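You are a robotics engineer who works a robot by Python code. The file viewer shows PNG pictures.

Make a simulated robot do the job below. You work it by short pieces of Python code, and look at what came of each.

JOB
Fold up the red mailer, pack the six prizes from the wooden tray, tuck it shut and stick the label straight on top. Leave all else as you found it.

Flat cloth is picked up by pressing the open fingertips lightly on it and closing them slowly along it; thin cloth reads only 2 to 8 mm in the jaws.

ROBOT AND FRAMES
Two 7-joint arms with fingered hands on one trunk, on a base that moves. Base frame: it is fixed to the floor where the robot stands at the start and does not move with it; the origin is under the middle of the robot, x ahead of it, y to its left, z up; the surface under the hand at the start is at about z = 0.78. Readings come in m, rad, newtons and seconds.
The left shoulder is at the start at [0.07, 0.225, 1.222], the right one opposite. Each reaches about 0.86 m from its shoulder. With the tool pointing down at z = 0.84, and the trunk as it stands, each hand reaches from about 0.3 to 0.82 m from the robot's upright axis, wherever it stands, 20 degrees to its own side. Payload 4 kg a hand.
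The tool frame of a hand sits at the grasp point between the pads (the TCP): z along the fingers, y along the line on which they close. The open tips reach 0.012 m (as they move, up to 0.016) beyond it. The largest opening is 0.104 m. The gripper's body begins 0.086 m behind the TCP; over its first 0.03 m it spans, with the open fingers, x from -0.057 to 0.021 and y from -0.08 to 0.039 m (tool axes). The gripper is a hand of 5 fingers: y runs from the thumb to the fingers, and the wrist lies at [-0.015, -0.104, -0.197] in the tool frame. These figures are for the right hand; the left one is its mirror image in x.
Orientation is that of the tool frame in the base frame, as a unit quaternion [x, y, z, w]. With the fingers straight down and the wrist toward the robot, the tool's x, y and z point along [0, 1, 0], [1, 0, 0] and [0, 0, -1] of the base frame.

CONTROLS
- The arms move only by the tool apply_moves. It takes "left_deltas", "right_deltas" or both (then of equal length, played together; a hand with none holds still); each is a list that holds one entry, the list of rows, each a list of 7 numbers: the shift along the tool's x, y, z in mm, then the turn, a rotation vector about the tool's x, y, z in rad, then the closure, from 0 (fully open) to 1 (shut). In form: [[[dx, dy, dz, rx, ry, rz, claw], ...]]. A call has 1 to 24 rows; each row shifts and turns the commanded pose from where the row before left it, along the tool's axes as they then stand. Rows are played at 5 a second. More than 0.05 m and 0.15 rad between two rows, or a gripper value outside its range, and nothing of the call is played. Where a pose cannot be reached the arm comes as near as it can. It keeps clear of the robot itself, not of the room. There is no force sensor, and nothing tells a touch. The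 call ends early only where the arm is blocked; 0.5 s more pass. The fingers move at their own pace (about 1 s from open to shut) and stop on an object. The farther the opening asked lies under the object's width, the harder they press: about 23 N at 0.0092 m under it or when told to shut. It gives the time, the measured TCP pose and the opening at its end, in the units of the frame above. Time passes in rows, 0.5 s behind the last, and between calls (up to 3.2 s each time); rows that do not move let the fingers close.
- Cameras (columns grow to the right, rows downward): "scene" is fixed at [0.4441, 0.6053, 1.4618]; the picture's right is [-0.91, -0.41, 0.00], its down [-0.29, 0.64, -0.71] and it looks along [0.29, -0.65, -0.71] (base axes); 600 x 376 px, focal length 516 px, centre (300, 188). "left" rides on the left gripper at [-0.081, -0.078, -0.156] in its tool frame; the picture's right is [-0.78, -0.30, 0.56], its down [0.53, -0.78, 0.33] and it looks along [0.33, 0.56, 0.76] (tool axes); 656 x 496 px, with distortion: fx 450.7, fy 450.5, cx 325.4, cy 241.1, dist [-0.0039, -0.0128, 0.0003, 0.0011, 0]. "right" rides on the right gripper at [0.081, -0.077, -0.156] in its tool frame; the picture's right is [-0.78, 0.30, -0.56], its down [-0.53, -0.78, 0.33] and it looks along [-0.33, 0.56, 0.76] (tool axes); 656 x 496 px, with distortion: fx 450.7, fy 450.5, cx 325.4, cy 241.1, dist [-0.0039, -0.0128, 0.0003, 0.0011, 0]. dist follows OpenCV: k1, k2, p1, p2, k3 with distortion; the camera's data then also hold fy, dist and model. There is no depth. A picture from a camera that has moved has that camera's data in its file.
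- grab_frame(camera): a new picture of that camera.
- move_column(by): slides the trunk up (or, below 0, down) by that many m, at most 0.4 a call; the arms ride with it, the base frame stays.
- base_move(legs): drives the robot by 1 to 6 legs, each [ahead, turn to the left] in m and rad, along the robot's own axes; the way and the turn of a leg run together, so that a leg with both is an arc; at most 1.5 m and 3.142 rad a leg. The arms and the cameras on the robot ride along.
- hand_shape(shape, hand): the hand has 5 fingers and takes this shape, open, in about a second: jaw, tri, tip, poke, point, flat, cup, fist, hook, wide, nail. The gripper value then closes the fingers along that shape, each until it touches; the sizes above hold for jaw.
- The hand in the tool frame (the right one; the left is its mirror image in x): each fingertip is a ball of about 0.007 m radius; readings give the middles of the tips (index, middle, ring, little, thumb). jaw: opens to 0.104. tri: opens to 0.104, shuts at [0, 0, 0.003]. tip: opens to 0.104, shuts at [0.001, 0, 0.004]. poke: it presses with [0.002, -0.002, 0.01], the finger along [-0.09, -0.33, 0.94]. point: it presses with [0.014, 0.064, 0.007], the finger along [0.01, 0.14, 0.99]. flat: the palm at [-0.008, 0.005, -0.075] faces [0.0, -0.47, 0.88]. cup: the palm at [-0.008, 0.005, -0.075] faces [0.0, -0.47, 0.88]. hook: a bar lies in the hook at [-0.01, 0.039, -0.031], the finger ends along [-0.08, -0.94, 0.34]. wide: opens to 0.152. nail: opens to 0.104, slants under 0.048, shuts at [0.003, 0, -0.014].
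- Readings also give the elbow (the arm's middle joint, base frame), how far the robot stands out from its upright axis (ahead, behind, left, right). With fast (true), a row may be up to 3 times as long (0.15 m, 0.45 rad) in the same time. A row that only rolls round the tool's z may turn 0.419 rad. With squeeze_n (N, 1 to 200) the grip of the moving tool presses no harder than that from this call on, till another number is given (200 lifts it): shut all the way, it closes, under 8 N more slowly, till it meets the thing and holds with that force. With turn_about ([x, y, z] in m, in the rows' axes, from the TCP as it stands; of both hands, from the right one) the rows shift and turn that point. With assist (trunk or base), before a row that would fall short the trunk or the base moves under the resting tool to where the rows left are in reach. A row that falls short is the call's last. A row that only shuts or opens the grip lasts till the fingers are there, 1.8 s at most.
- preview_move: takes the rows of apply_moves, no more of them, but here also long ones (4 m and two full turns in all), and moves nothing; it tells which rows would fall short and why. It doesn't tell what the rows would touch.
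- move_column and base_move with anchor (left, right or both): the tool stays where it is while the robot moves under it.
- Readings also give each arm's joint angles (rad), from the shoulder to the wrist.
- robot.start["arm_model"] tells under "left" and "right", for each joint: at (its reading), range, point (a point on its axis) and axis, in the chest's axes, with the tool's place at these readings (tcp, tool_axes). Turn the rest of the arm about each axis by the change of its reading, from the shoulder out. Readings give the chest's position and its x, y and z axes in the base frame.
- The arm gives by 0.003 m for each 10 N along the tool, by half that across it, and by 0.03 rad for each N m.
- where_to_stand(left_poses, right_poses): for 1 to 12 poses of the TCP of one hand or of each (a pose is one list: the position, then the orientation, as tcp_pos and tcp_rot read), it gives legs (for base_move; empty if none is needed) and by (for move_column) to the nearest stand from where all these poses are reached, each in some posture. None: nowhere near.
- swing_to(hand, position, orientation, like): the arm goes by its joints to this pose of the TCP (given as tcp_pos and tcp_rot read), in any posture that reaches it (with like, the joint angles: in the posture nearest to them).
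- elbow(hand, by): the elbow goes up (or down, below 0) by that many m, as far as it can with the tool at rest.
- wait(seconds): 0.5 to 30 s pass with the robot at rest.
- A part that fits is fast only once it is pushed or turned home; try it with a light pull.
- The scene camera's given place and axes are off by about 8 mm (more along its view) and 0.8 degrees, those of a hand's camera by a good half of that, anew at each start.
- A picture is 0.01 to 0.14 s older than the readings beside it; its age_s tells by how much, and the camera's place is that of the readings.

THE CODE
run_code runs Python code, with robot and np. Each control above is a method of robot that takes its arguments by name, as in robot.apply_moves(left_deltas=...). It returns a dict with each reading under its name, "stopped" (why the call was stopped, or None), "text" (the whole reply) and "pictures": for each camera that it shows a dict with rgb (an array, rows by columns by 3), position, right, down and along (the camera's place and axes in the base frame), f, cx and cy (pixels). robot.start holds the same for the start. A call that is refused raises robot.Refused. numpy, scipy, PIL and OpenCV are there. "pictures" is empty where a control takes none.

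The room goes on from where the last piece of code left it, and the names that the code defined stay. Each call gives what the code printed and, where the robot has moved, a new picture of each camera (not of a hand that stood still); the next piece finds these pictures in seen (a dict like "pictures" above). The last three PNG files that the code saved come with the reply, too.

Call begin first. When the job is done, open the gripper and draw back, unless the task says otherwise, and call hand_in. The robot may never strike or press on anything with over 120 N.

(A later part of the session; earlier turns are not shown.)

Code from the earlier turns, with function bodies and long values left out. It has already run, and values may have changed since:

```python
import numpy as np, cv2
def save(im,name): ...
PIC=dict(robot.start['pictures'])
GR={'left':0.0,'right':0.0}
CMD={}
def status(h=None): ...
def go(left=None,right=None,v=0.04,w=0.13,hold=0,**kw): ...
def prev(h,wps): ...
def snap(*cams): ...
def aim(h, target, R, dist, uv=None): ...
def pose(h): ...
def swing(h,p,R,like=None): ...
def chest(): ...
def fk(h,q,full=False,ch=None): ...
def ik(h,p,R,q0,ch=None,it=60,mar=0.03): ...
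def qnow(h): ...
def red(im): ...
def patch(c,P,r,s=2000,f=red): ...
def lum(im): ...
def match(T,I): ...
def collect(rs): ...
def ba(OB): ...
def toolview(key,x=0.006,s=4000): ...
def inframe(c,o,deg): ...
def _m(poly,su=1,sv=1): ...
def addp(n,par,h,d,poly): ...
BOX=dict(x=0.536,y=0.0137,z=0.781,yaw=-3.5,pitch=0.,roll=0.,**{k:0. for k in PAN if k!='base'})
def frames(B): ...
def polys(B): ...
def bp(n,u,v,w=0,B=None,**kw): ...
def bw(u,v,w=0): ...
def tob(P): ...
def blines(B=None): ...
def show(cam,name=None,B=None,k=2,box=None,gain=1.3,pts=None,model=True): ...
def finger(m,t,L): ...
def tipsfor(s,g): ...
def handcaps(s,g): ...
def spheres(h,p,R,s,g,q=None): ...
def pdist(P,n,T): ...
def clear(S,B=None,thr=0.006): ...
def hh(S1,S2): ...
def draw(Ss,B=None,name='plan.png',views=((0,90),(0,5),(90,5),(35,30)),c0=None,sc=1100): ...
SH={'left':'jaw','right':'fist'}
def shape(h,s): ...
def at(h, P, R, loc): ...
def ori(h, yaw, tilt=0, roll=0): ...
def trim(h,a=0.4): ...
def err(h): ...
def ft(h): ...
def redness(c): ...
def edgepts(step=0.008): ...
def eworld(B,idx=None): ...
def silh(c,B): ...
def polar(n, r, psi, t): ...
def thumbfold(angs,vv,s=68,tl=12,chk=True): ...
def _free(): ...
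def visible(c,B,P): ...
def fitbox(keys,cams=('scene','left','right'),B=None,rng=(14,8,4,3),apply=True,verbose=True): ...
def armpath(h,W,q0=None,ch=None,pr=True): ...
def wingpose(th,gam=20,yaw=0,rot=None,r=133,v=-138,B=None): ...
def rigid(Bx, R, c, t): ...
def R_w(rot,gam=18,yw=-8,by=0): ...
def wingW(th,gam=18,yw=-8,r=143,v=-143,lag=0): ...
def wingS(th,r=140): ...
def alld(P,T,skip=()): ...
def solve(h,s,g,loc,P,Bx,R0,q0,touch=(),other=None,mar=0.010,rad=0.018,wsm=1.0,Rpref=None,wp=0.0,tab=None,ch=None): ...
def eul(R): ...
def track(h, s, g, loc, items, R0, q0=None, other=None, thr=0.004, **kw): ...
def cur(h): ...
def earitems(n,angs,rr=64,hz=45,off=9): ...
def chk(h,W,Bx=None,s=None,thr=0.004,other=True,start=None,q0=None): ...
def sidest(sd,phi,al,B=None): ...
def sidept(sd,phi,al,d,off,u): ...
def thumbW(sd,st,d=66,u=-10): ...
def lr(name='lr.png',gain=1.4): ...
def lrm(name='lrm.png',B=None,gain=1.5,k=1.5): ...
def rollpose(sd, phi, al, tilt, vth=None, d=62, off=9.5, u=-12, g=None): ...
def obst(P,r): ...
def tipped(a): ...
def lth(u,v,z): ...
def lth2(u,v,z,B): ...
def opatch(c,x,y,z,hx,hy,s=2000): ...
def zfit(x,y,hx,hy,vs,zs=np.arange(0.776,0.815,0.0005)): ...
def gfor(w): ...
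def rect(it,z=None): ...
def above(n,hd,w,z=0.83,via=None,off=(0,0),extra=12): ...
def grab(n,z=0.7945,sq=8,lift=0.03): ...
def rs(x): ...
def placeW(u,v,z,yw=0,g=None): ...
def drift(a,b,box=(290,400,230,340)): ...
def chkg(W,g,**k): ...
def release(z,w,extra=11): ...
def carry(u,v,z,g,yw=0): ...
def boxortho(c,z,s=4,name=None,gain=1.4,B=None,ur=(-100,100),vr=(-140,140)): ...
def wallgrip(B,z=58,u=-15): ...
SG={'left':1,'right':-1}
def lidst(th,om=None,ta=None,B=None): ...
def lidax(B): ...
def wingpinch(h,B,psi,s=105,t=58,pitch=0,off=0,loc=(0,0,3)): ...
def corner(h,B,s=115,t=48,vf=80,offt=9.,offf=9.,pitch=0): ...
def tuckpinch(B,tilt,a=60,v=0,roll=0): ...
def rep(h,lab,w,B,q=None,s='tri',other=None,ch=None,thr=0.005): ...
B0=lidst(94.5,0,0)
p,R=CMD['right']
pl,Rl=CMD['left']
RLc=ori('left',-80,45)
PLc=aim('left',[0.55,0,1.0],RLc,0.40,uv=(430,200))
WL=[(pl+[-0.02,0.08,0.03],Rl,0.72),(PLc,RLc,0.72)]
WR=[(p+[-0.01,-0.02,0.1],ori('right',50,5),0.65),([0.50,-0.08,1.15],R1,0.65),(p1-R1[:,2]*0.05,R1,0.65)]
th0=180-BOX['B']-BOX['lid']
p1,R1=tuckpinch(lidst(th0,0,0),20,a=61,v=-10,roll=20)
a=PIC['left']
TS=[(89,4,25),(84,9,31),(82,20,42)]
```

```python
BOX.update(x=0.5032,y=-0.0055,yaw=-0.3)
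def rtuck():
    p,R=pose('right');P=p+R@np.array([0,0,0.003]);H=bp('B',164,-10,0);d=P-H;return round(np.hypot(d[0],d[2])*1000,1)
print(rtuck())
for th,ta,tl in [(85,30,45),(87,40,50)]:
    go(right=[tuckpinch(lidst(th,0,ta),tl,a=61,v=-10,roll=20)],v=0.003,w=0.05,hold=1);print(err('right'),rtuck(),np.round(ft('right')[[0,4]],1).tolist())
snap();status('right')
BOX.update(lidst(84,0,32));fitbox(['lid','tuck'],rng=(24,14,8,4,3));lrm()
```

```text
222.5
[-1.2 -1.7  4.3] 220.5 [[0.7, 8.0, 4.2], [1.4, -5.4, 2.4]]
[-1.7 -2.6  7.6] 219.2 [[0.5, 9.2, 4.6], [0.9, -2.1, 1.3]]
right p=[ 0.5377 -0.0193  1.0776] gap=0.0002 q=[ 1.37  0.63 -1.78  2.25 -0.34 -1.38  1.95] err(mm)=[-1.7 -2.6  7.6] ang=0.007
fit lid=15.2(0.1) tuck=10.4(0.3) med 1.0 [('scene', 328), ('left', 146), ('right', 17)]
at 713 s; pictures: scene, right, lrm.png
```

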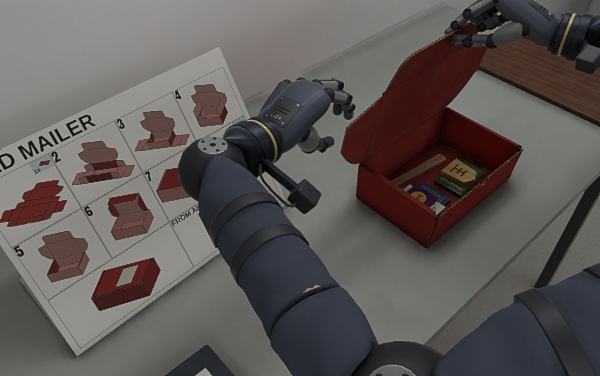

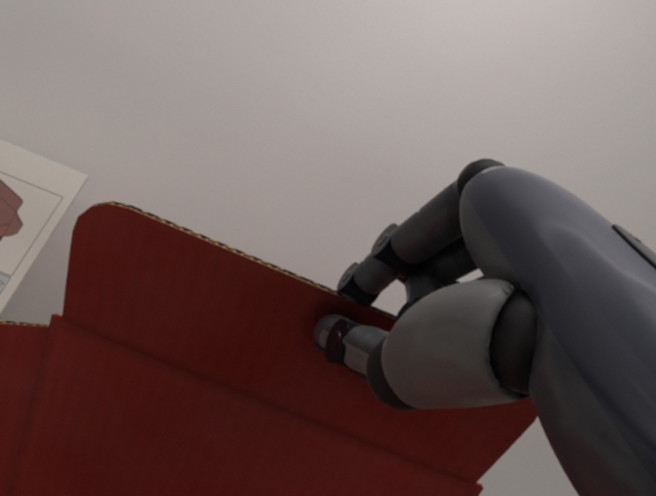

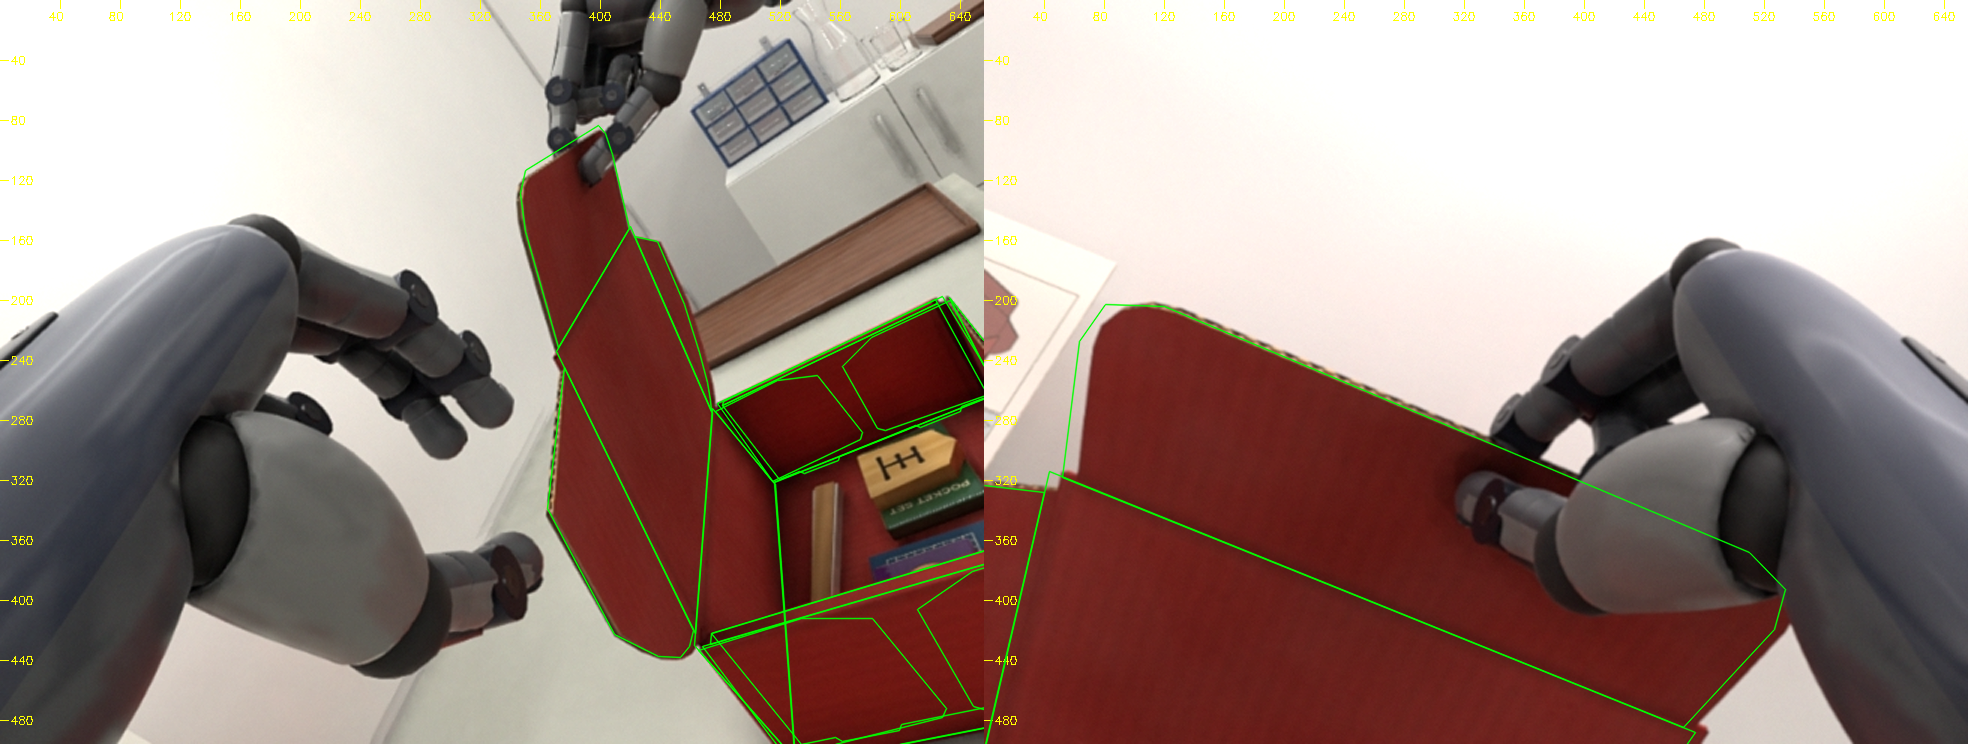

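```python
for th,ta,tl in [(87,44,54),(87,48,58),(87,52,61),(87,56,64)]:
    go(right=[tuckpinch(lidst(th,0,ta),tl,a=61,v=-10,roll=20)],v=0.003,w=0.05,hold=1,squeeze_n=20);e=err('right');print(ta,e,rtuck(),np.round(ft('right')[[0,4]],1).tolist())
    if np.linalg.norm(e)>13: break
snap();status('right')
r_=rtuck();ta=np.degrees(np.arccos(np.clip((r_**2-161**2-61**2)/(2*161*61),-1,1)));print('tau from radius',ta)
BOX.update(lidst(85,0,ta-8));fitbox(['lid','tuck'],rng=(24,14,8,4,3));lrm()
```

```text
44 [-2.4 -1.3  7.3] 216.9 [[1.5, 8.8, 3.2], [1.1, -2.0, 1.1]]
48 [-4.2 -2.1  6.7] 214.4 [[1.8, 8.7, 5.6], [1.1, -2.0, 1.1]]
52 [-2.  -1.6  8.1] 212.7 [[1.8, 8.7, 5.6], [1.1, -2.0, 1.1]]
56 [-3.2 -2.9  7.2] 209.4 [[1.8, 8.7, 5.6], [1.5, -1.9, 1.1]]
right p=[ 0.5252 -0.0196  1.0634] gap=0.0004 q=[ 1.27  0.6  -1.9   2.18 -0.76 -1.47  2.  ] err(mm)=[-3.2 -2.9  7.2] ang=0.009
tau from radius 43.67534001018983
fit lid=13.0(0.1) tuck=35.7(0.2) med 0.84 [('scene', 362), ('left', 157), ('right', 16)]
at 717 s; pictures: scene, right, lrm.png
```

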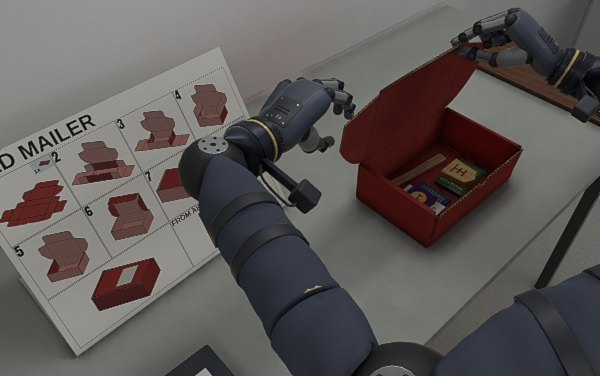

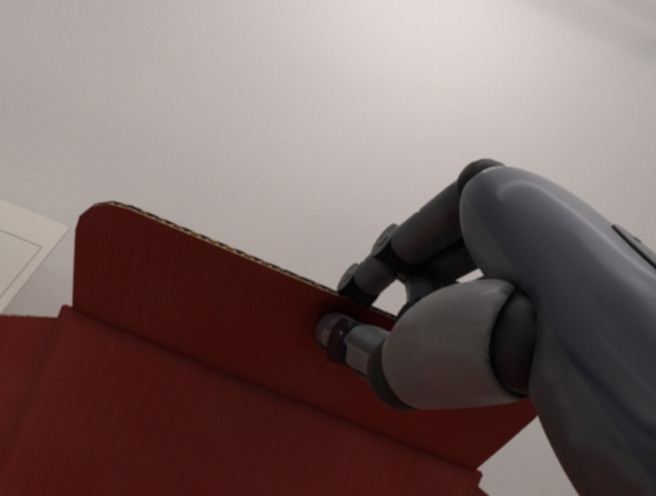

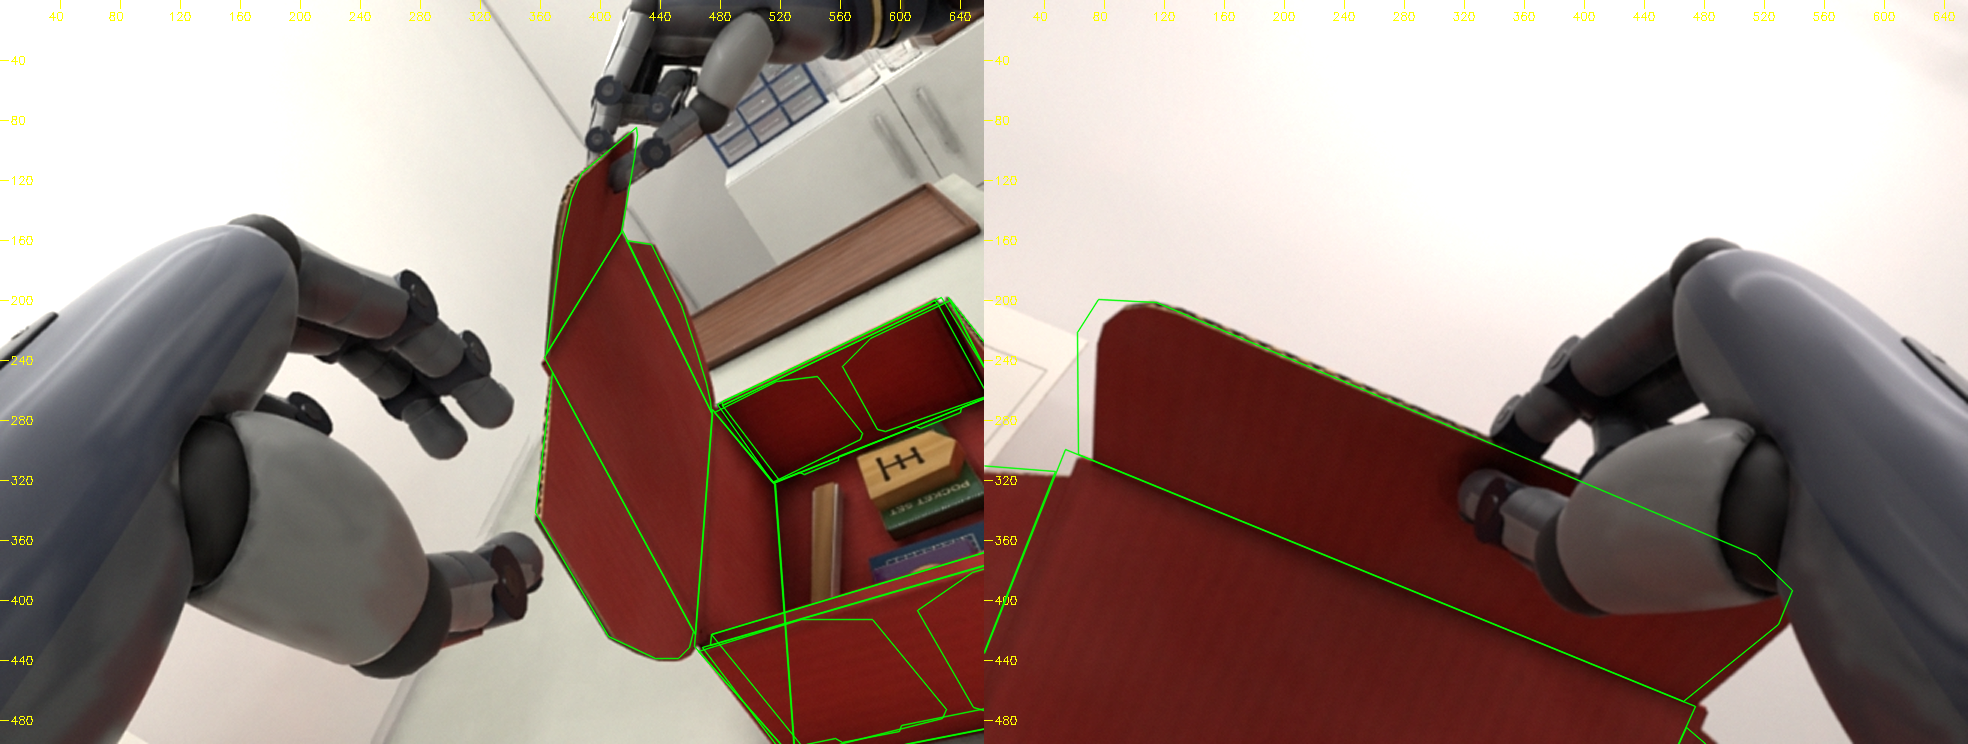

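```python
TS=[(87,66,71),(86,78,78),(85.5,90,85),(85,99,89)]
W=[tuckpinch(lidst(th,0,ta),tl,a=61,v=-10,roll=20) for th,ta,tl in TS]
print(prev('right',W)[:160])
for w in W:
    go(right=[w],v=0.005,w=0.05);e=err('right');print(e,rtuck(),np.round(qnow('right'),1))
    if np.linalg.norm(e)>13: break
snap();status('right')
r_=rtuck()+4;ta=np.degrees(np.arccos(np.clip((r_**2-161**2-61**2)/(2*161*61),-1,1)));print('tau from radius',ta)
BOX.update(lidst(84,0,ta));fitbox(['x','y','yaw','lid','tuck'],rng=(20,14,8,4,3));lrm()
```

```text
every row is in reach
right fingertips at the last pose, as now bent (base frame): [[0.505, -0.144, 1.019], [0.442, -0.149, 1.007], [0.434, -0.165, 1.006], [0.4
[-2.2 -0.   5. ] 199.4 [ 1.2  0.6 -2.   2.1 -1.  -1.5  2. ]
[-2.5 -1.9  3.9] 188.2 [ 1.2  0.5 -2.   2.  -1.1 -1.6  2.1]
[-2.6 -1.1  3. ] 176.0 [ 1.1  0.5 -2.   1.9 -1.3 -1.6  2.1]
[-2.2 -1.5  3. ] 166.7 [ 1.1  0.5 -2.1  1.8 -1.4 -1.7  2.2]
right p=[ 0.5134 -0.0181  1.0114] gap=0.0000 q=[ 1.08  0.48 -2.05  1.8  -1.37 -1.66  2.16] err(mm)=[-2.2 -1.5  3. ] ang=0.008
tau from radius 91.46890125345088
fit x=0.5053(0.1) y=-0.0059(0.2) yaw=-0.2(0.1) lid=11.0(0.1) tuck=93.7(0.1) med 0.48 [('scene', 350), ('left', 183), ('right', 23)]
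at 721 s; pictures: scene, right, lrm.png
```

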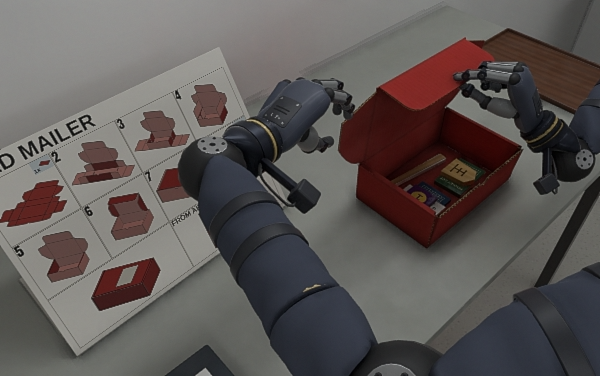

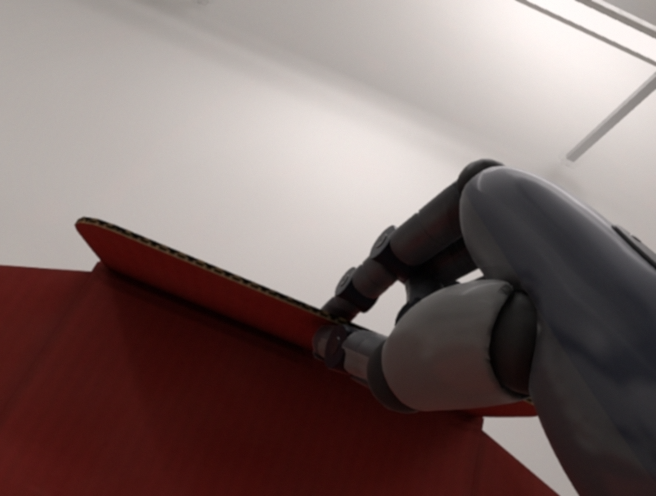

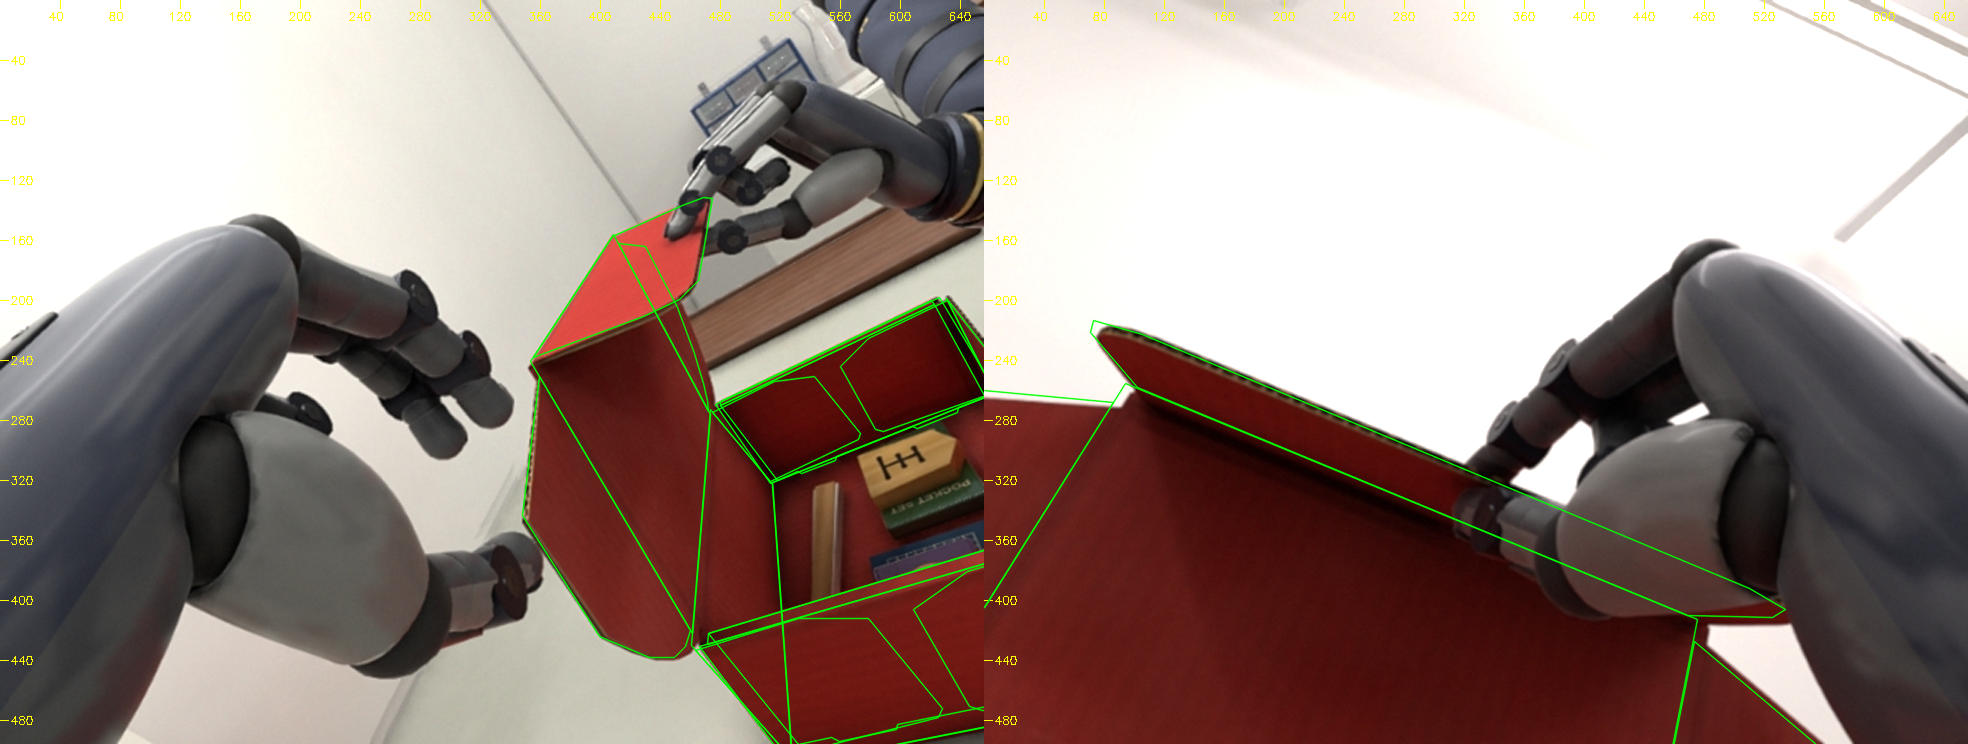

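```python
BOX.update(x=0.5042)
go(right=[tuckpinch(lidst(85,0,104),93,a=61,v=-10,roll=20)],v=0.005,w=0.05);print(err('right'),rtuck())
go(right=[tuckpinch(lidst(th,0,ta),tl,a=61,v=-10,roll=20) for th,ta,tl in [(88,92,85),(91,78,75),(94,66,64)]],v=0.008,w=0.06);print(err('right'),rtuck())
go(right=[(None,None,0.65)],hold=2)
p,R=CMD['right'];go(right=[(p-R[:,2]*0.05,R),(p-R[:,2]*0.06+[0,-0.06,0],R)],v=0.02)
snap();status('right')
BOX.update(lidst(94,0,64));fitbox(['x','y','yaw','lid','tuck']);lrm()
```

```text
[-2.2 -1.9  1.4] 160.0
[-0.2 -0.8  1.5] 195.5
right p=[ 0.4962 -0.0988  1.0806] gap=0.0381 q=[ 1.24  0.92 -1.89  2.38 -0.86 -1.35  2.02] err(mm)=[-0.4 -1.3  2.7] ang=0.005
fit x=0.5064(0.2) y=-0.0068(0.2) yaw=-0.0(0.1) lid=3.2(0.1) tuck=62.7(0.2) med 0.47 [('scene', 381), ('left', 147), ('right', 27)]
at 728 s; pictures: scene, right, lrm.png
```

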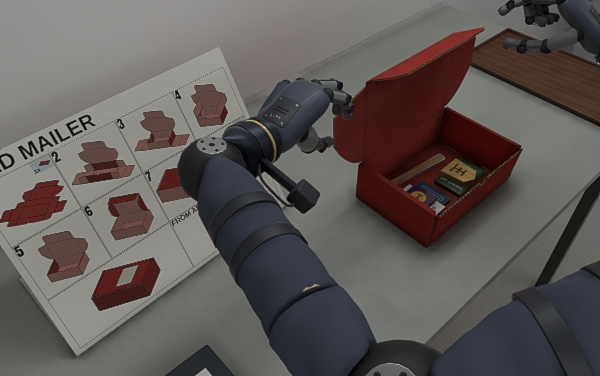

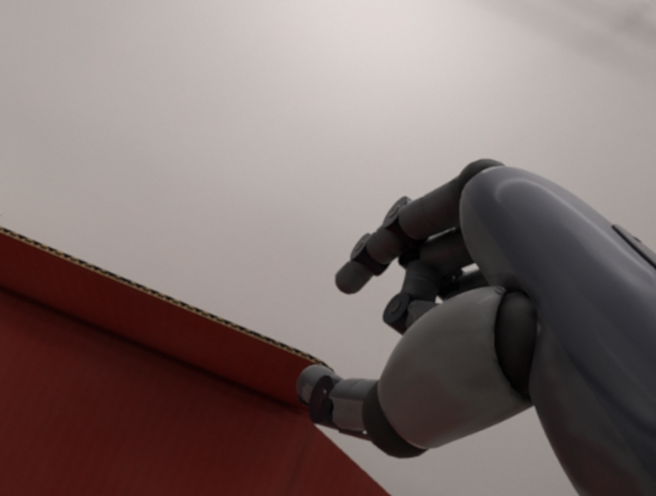

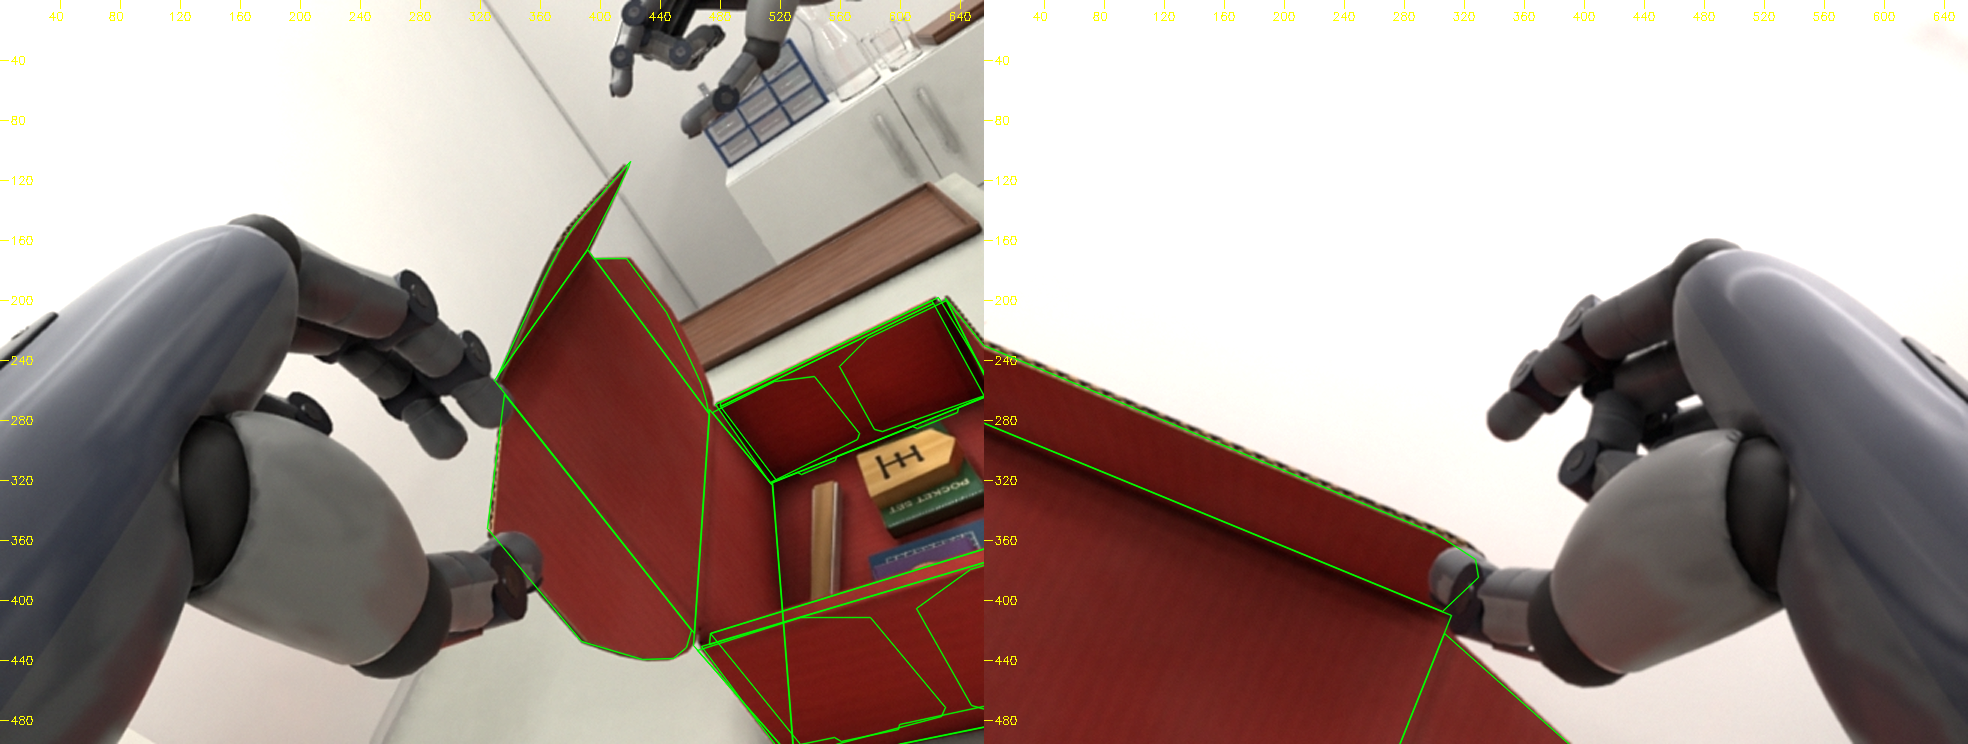

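```python
BOX.update(x=0.5052,y=-0.0062,yaw=-0.1)
th0=180-BOX['B']-BOX['lid'];B0=lidst(th0,0)
WS=[(0,38),(15,42),(30,50),(45,56),(60,62),(80,68),(102,74)]
qpref=np.array([0.6,0.9,-1.3,1.7,1.4,0.6,1.2]);QS={};PRE={}
for h in ('left','right'):
    p,R=wingpinch(h,B0,38);PRE[h]=(np.array([0.44,SG[h]*0.36,1.03]),R)
    QS[h],e=ik(h,*PRE[h],qpref);print(h,'pre',np.round(QS[h],2),round(e,4))
Q=dict(QS)
for om,psi in WS:
    B=lidst(92,om);So=None
    for h in ('left','right'): Q[h],S=rep(h,om,wingpinch(h,B,psi),B,Q[h],other=So,s='tip');So=S
p,R=CMD['right'];pl,Rl=CMD['left']
WR=[(np.array([0.46,-0.36,1.08]),R)];WL=[(np.array([0.46,0.36,1.07]),Rl)]
chk('right',WR);chk('left',WL);print(prev('right',WR)[:30],prev('left',WL)[:30])
```

```text
left pre [ 0.28  1.74 -1.23  2.12  1.61  0.91  1.27] 0.0001
right pre [ 0.29  1.72 -1.22  2.13  1.61  0.88  1.25] 0.0
l 0 [0.596 0.169 0.968] g0.95 m0.66  [ 0.5  0.9 -1.1  1.9  2.2  0.6  0.4] [('wL', 'f0', -6), ('wL', 'th', -1)] room 128 
r 0 [ 0.595 -0.181  0.968] g0.95 m0.67  [ 0.5  0.9 -1.1  1.8  2.2  0.6  0.4] [('wR', 'f0', -6), ('wR', 'th', -1)] room 128 (319, 'th', 'th')
l 15 [0.581 0.166 0.968] g0.95 m0.59  [ 0.5  0.9 -1.1  1.9  2.2  0.8  0.3] [('wL', 'f0', -4), ('wL', 'th', 0)] room 129 
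r 15 [ 0.58  -0.179  0.968] g0.95 m0.60  [ 0.5  0.9 -1.1  1.9  2.2  0.7  0.3] [('wR', 'f0', -4), ('wR', 'th', 0)] room 129 (314, 'th', 'th')
l 30 [0.566 0.16  0.969] g0.95 m0.52  [ 0.4  0.9 -1.1  2.   2.3  1.   0.2] [('wL', 'f0', -2), ('wL', 'th', 1)] room 129 
r 30 [ 0.566 -0.173  0.969] g0.95 m0.52  [ 0.4  0.9 -1.1  2.   2.3  1.   0.2] [('wR', 'f0', -2), ('wR', 'th', 1)] room 129 (301, 'th', 'th')
l 45 [0.554 0.151 0.969] g0.95 m0.48  [ 0.4  0.8 -1.1  2.   2.3  1.1  0.1] [('wL', 'f0', -2), ('wL', 'th', 1)] room 130 
r 45 [ 0.554 -0.163  0.969] g0.95 m0.49  [ 0.4  0.8 -1.1  2.   2.3  1.1  0.1] [('wR', 'f0', -2), ('wR', 'th', 1)] room 130 (258, 'fore', 'fore')
l 60 [0.545 0.139 0.97 ] g0.95 m0.48  [ 0.4  0.7 -1.1  2.   2.2  1.3 -0. ] [('wL', 'f0', -2), ('wL', 'th', 1)] room 130 
r 60 [ 0.544 -0.151  0.97 ] g0.95 m0.48  [ 0.4  0.7 -1.1  2.   2.2  1.3  0. ] [('wR', 'f0', -2), ('wR', 'th', 1)] room 130 (187, 'fore', 'fore')
l 80 [0.538 0.119 0.97 ] g0.95 m0.51  [ 0.4  0.6 -1.1  2.   2.2  1.5 -0.1] [('wL', 'f0', -2), ('wL', 'th', 1)] room 117 
r 80 [ 0.537 -0.132  0.97 ] g0.95 m0.51  [ 0.4  0.6 -1.1  2.   2.2  1.4 -0.1] [('wR', 'f0', -2), ('wR', 'th', 1)] room 121 (102, 'fore', 'fore')
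l 102 [0.538 0.097 0.97 ] g0.95 m0.43  [ 0.4  0.4 -1.1  1.9  2.1  1.6 -0.1] [('wL', 'f0', -3), ('wL', 'th', -1)] room 100 
r 102 [ 0.538 -0.11   0.97 ] g0.95 m0.45  [ 0.4  0.4 -1.1  1.9  2.1  1.6 -0.1] [('wR', 'f0', -3), ('wR', 'th', -1)] room 103 (11, 'fore', 'fore')
chk right margin 0.03 ikerr 0.005 {}
chk left margin 0.03 ikerr 0.000 {}
every row is in reach
right fi every row is in reach
left fin
at 728 s; pictures: scene
```

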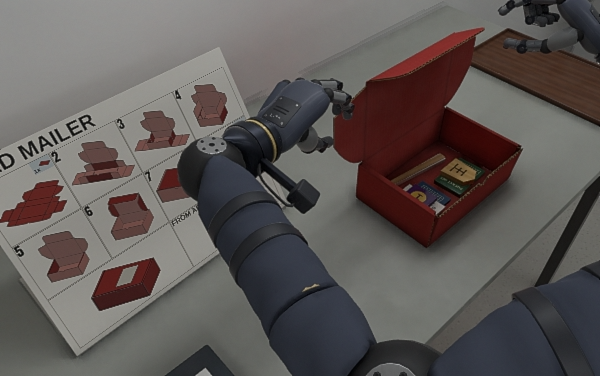

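```python
WR=[(np.array([0.50,-0.33,1.08]),R)];WL=[(np.array([0.50,0.33,1.07]),Rl)]
go(left=WL,right=WR,v=0.04);shape('left','tip');go(left=[(None,None,0.6)],right=[(None,None,0.6)],hold=2);status()
def jpath(h,q1,n=25):
    q0=qnow(h);T=frames(BOX);mb=mr=9
    for t in np.linspace(0,1,n):
        q=q0+(q1-q0)*t;p,R=fk(h,q);S=spheres(h,p,R,SH[h],GR[h],q)
        mb=min(mb,(alld(S[0],T)-S[1][:,None]).min());mr=min(mr,obst(S[0],S[1]).min())
    return round(mb*1000),round(mr*1000)
for h in ('left','right'):
    p,R=wingpinch(h,B0,38);PRE[h]=(np.array([0.50,SG[h]*0.33,1.03]),R)
    QS[h],e=ik(h,*PRE[h],np.array([0.4,1.1,-1.0,1.9,2.0,0.6,0.6]));print(h,np.round(QS[h],2),round(e,4),jpath(h,QS[h]))
```

```text
left p=[0.4992 0.3297 1.0717] gap=0.0415 q=[ 0.56  1.13 -0.39  1.37  2.57 -1.44 -1.42] err(mm)=[-0.8 -0.3  1.7] ang=0.004
right p=[ 0.4985 -0.3307  1.0822] gap=0.0425 q=[ 1.3   1.64 -1.89  2.2  -1.42 -0.78  2.84] err(mm)=[-1.5 -0.7  2.2] ang=0.006
left [ 0.21  1.57 -0.94  2.07  1.77  0.7   1.1 ] 0.0001 (131, 131)
right [ 0.23  1.54 -0.94  2.07  1.79  0.67  1.06] 0.0001 (129, 119)
at 733 s; pictures: scene, right, left
```

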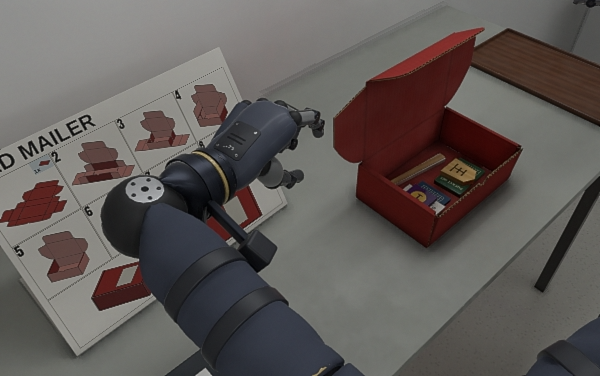

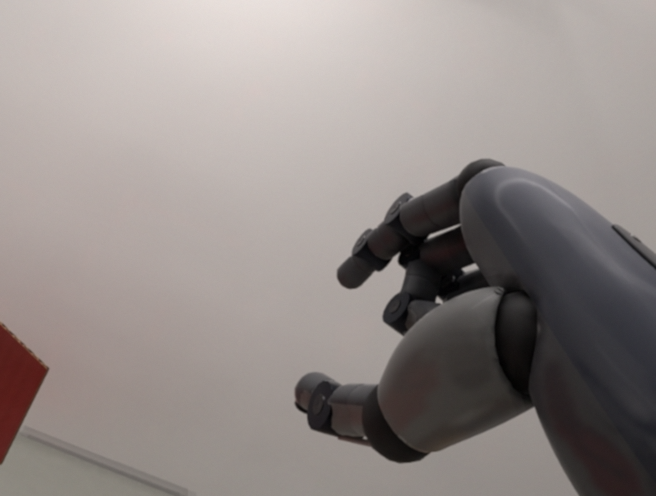

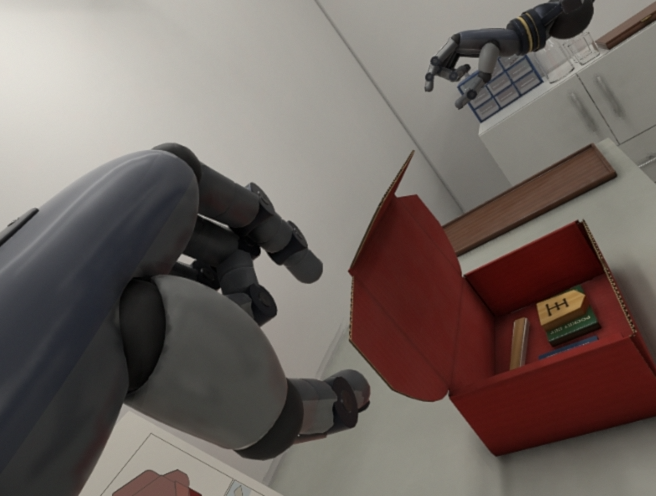

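```python
for h in ('left','right'): swing(h,*PRE[h],like=QS[h])
status()
WA={}
for h in ('left','right'):
    p,R=wingpinch(h,B0,38);WA[h]=[(p-R[:,2]*0.10,R,0.6),(p-R[:,2]*0.035,R,0.6)];chk(h,WA[h]+[(p,R,0.6)])
go(left=WA['left'],right=WA['right'],v=0.03,hold=1)
snap();status();fitbox(['x','y','yaw','lid','wL','wR']);lrm()
```

```text
left p=[0.499  0.3298 1.0308] gap=0.0417 q=[ 0.09  1.61 -0.82  2.09  1.79  0.7   1.09] err(mm)=[ 0.4 -0.2  0.3] ang=0.003
right p=[ 0.5003 -0.3296  1.0303] gap=0.0425 q=[ 1.09  1.57 -1.79  2.1   1.81  0.67  1.06] err(mm)=[0. 0. 0.] ang=0.000
chk left margin 0.42 ikerr 0.000 {}
chk right margin 0.43 ikerr 0.000 {}
left p=[0.5744 0.1954 0.9679] gap=0.0417 q=[ 0.32  0.98 -0.9   1.91  2.1   0.56  0.39] err(mm)=[ 1.5 -0.8 -0.3] ang=0.003
right p=[ 0.5718 -0.2077  0.9684] gap=0.0425 q=[ 1.03  1.08 -1.79  1.9   2.11  0.88  0.73] err(mm)=[-0.4  1.1  0.2] ang=0.003
fit x=0.5062(0.2) y=-0.012(0.4) yaw=0.1(0.1) lid=3.0(0.1) wL=-1.7(0.8) wR=3.4(0.7) med 0.41 [('scene', 308), ('left', 10), ('right', 24)]
at 743 s; pictures: scene, right, left, lrm.png
```

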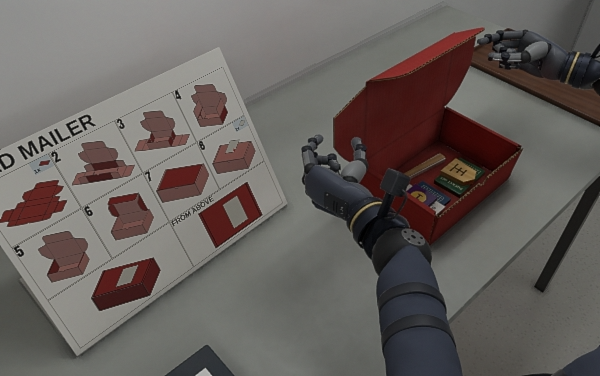

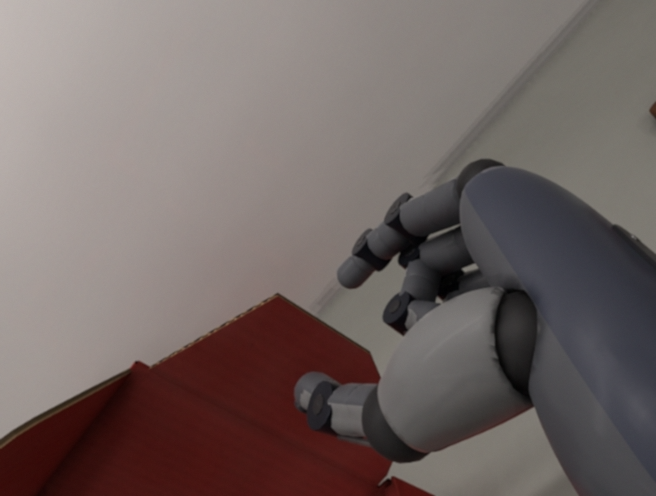

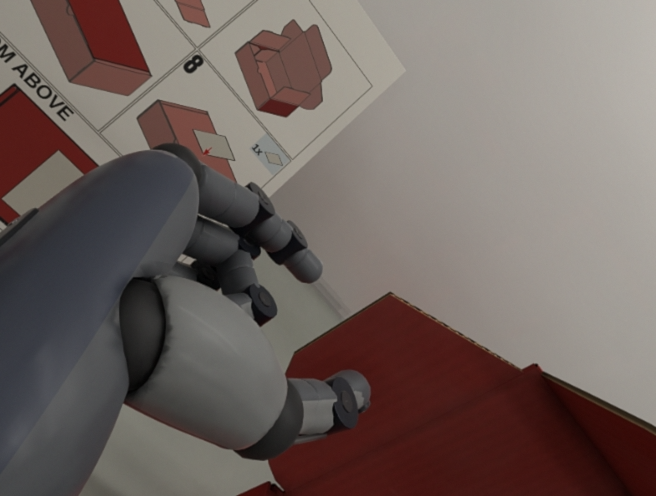

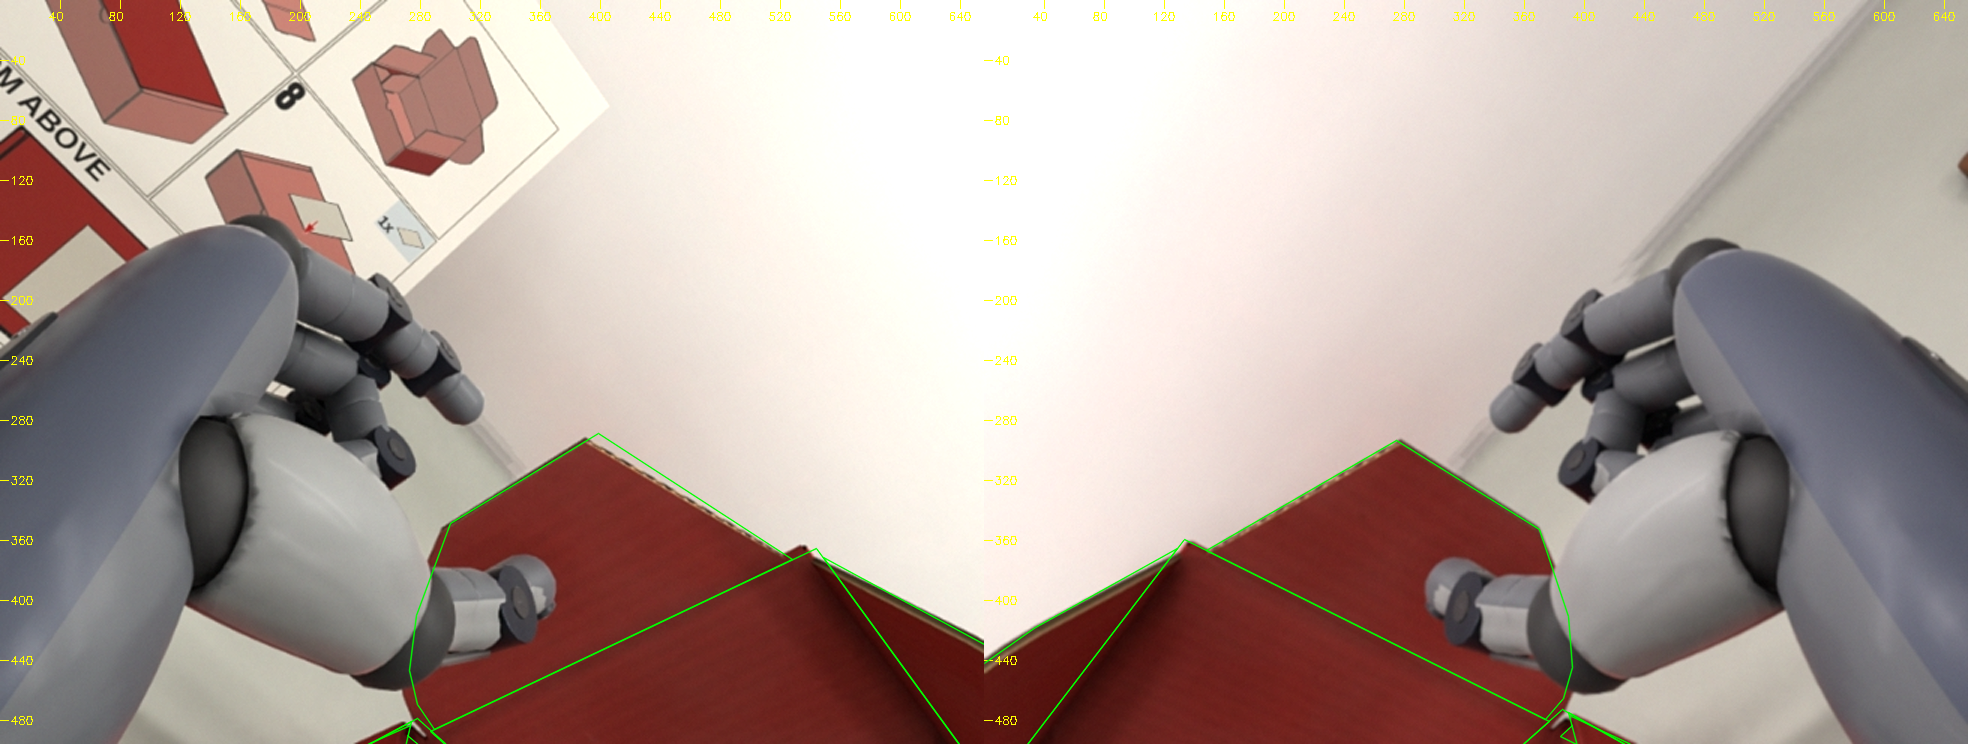

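```python
BOX.update(x=0.5055,y=-0.008,yaw=0.0,wL=0,wR=0,lid=3.0)
th0=180-BOX['B']-BOX['lid'];B0=lidst(th0,0)
def both(f,**k):
    return go(left=f('left'),right=f('right'),**k)
def errs(): print('errL',err('left'),'errR',err('right'),np.round(ft('left')[[0,4],1],1),np.round(ft('right')[[0,4],1],1))
both(lambda h:[wingpinch(h,B0,38,t=57)+(0.6,)],v=0.012)
both(lambda h:[(None,None,1.0)],hold=3,squeeze_n=20);errs()
for th,om,psi in [(88,8,40),(88,18,44),(89,28,50),(90,36,54)]:
    both(lambda h:[wingpinch(h,lidst(th,om),psi,t=57)],v=0.004,w=0.05);errs()
    if max(np.linalg.norm(err('left')),np.linalg.norm(err('right')))>10: break
snap();BOX.update(wL=28,wR=28);fitbox(['x','y','yaw','lid','wL','wR'],rng=(24,14,8,4,3));lrm()
```

```text
errL [ 1.6 -2.1  0.7] errR [ 0.5  1.7 -1.1] [ 6.4 -6.3] [ 3.9 -8.2]
errL [ 0.8 -1.4  0.3] errR [-0.2  1.6  0.3] [ 6.4 -6.3] [ 3.9 -8.2]
errL [ 2.1 -0.9 -1.1] errR [-0.4  1.6 -1.1] [ 7.3 -5. ] [ 3.9 -8.2]
errL [ 1.4  1.9 -0.8] errR [ 0.1 -2.2 -0.9] [ 8.2 -4.5] [ 3.9 -8.2]
errL [ 1.4  1.  -0. ] errR [-1. -2. -0.] [ 8.2 -3.7] [ 3.9 -7.7]
fit x=0.5058(0.3) y=-0.0057(0.2) yaw=-0.9(0.1) lid=7.7(0.1) wL=31.5(0.4) wR=28.6(0.5) med 0.27 [('scene', 292), ('left', 14), ('right', 13)]
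at 752 s; pictures: scene, right, left, lrm.png
```

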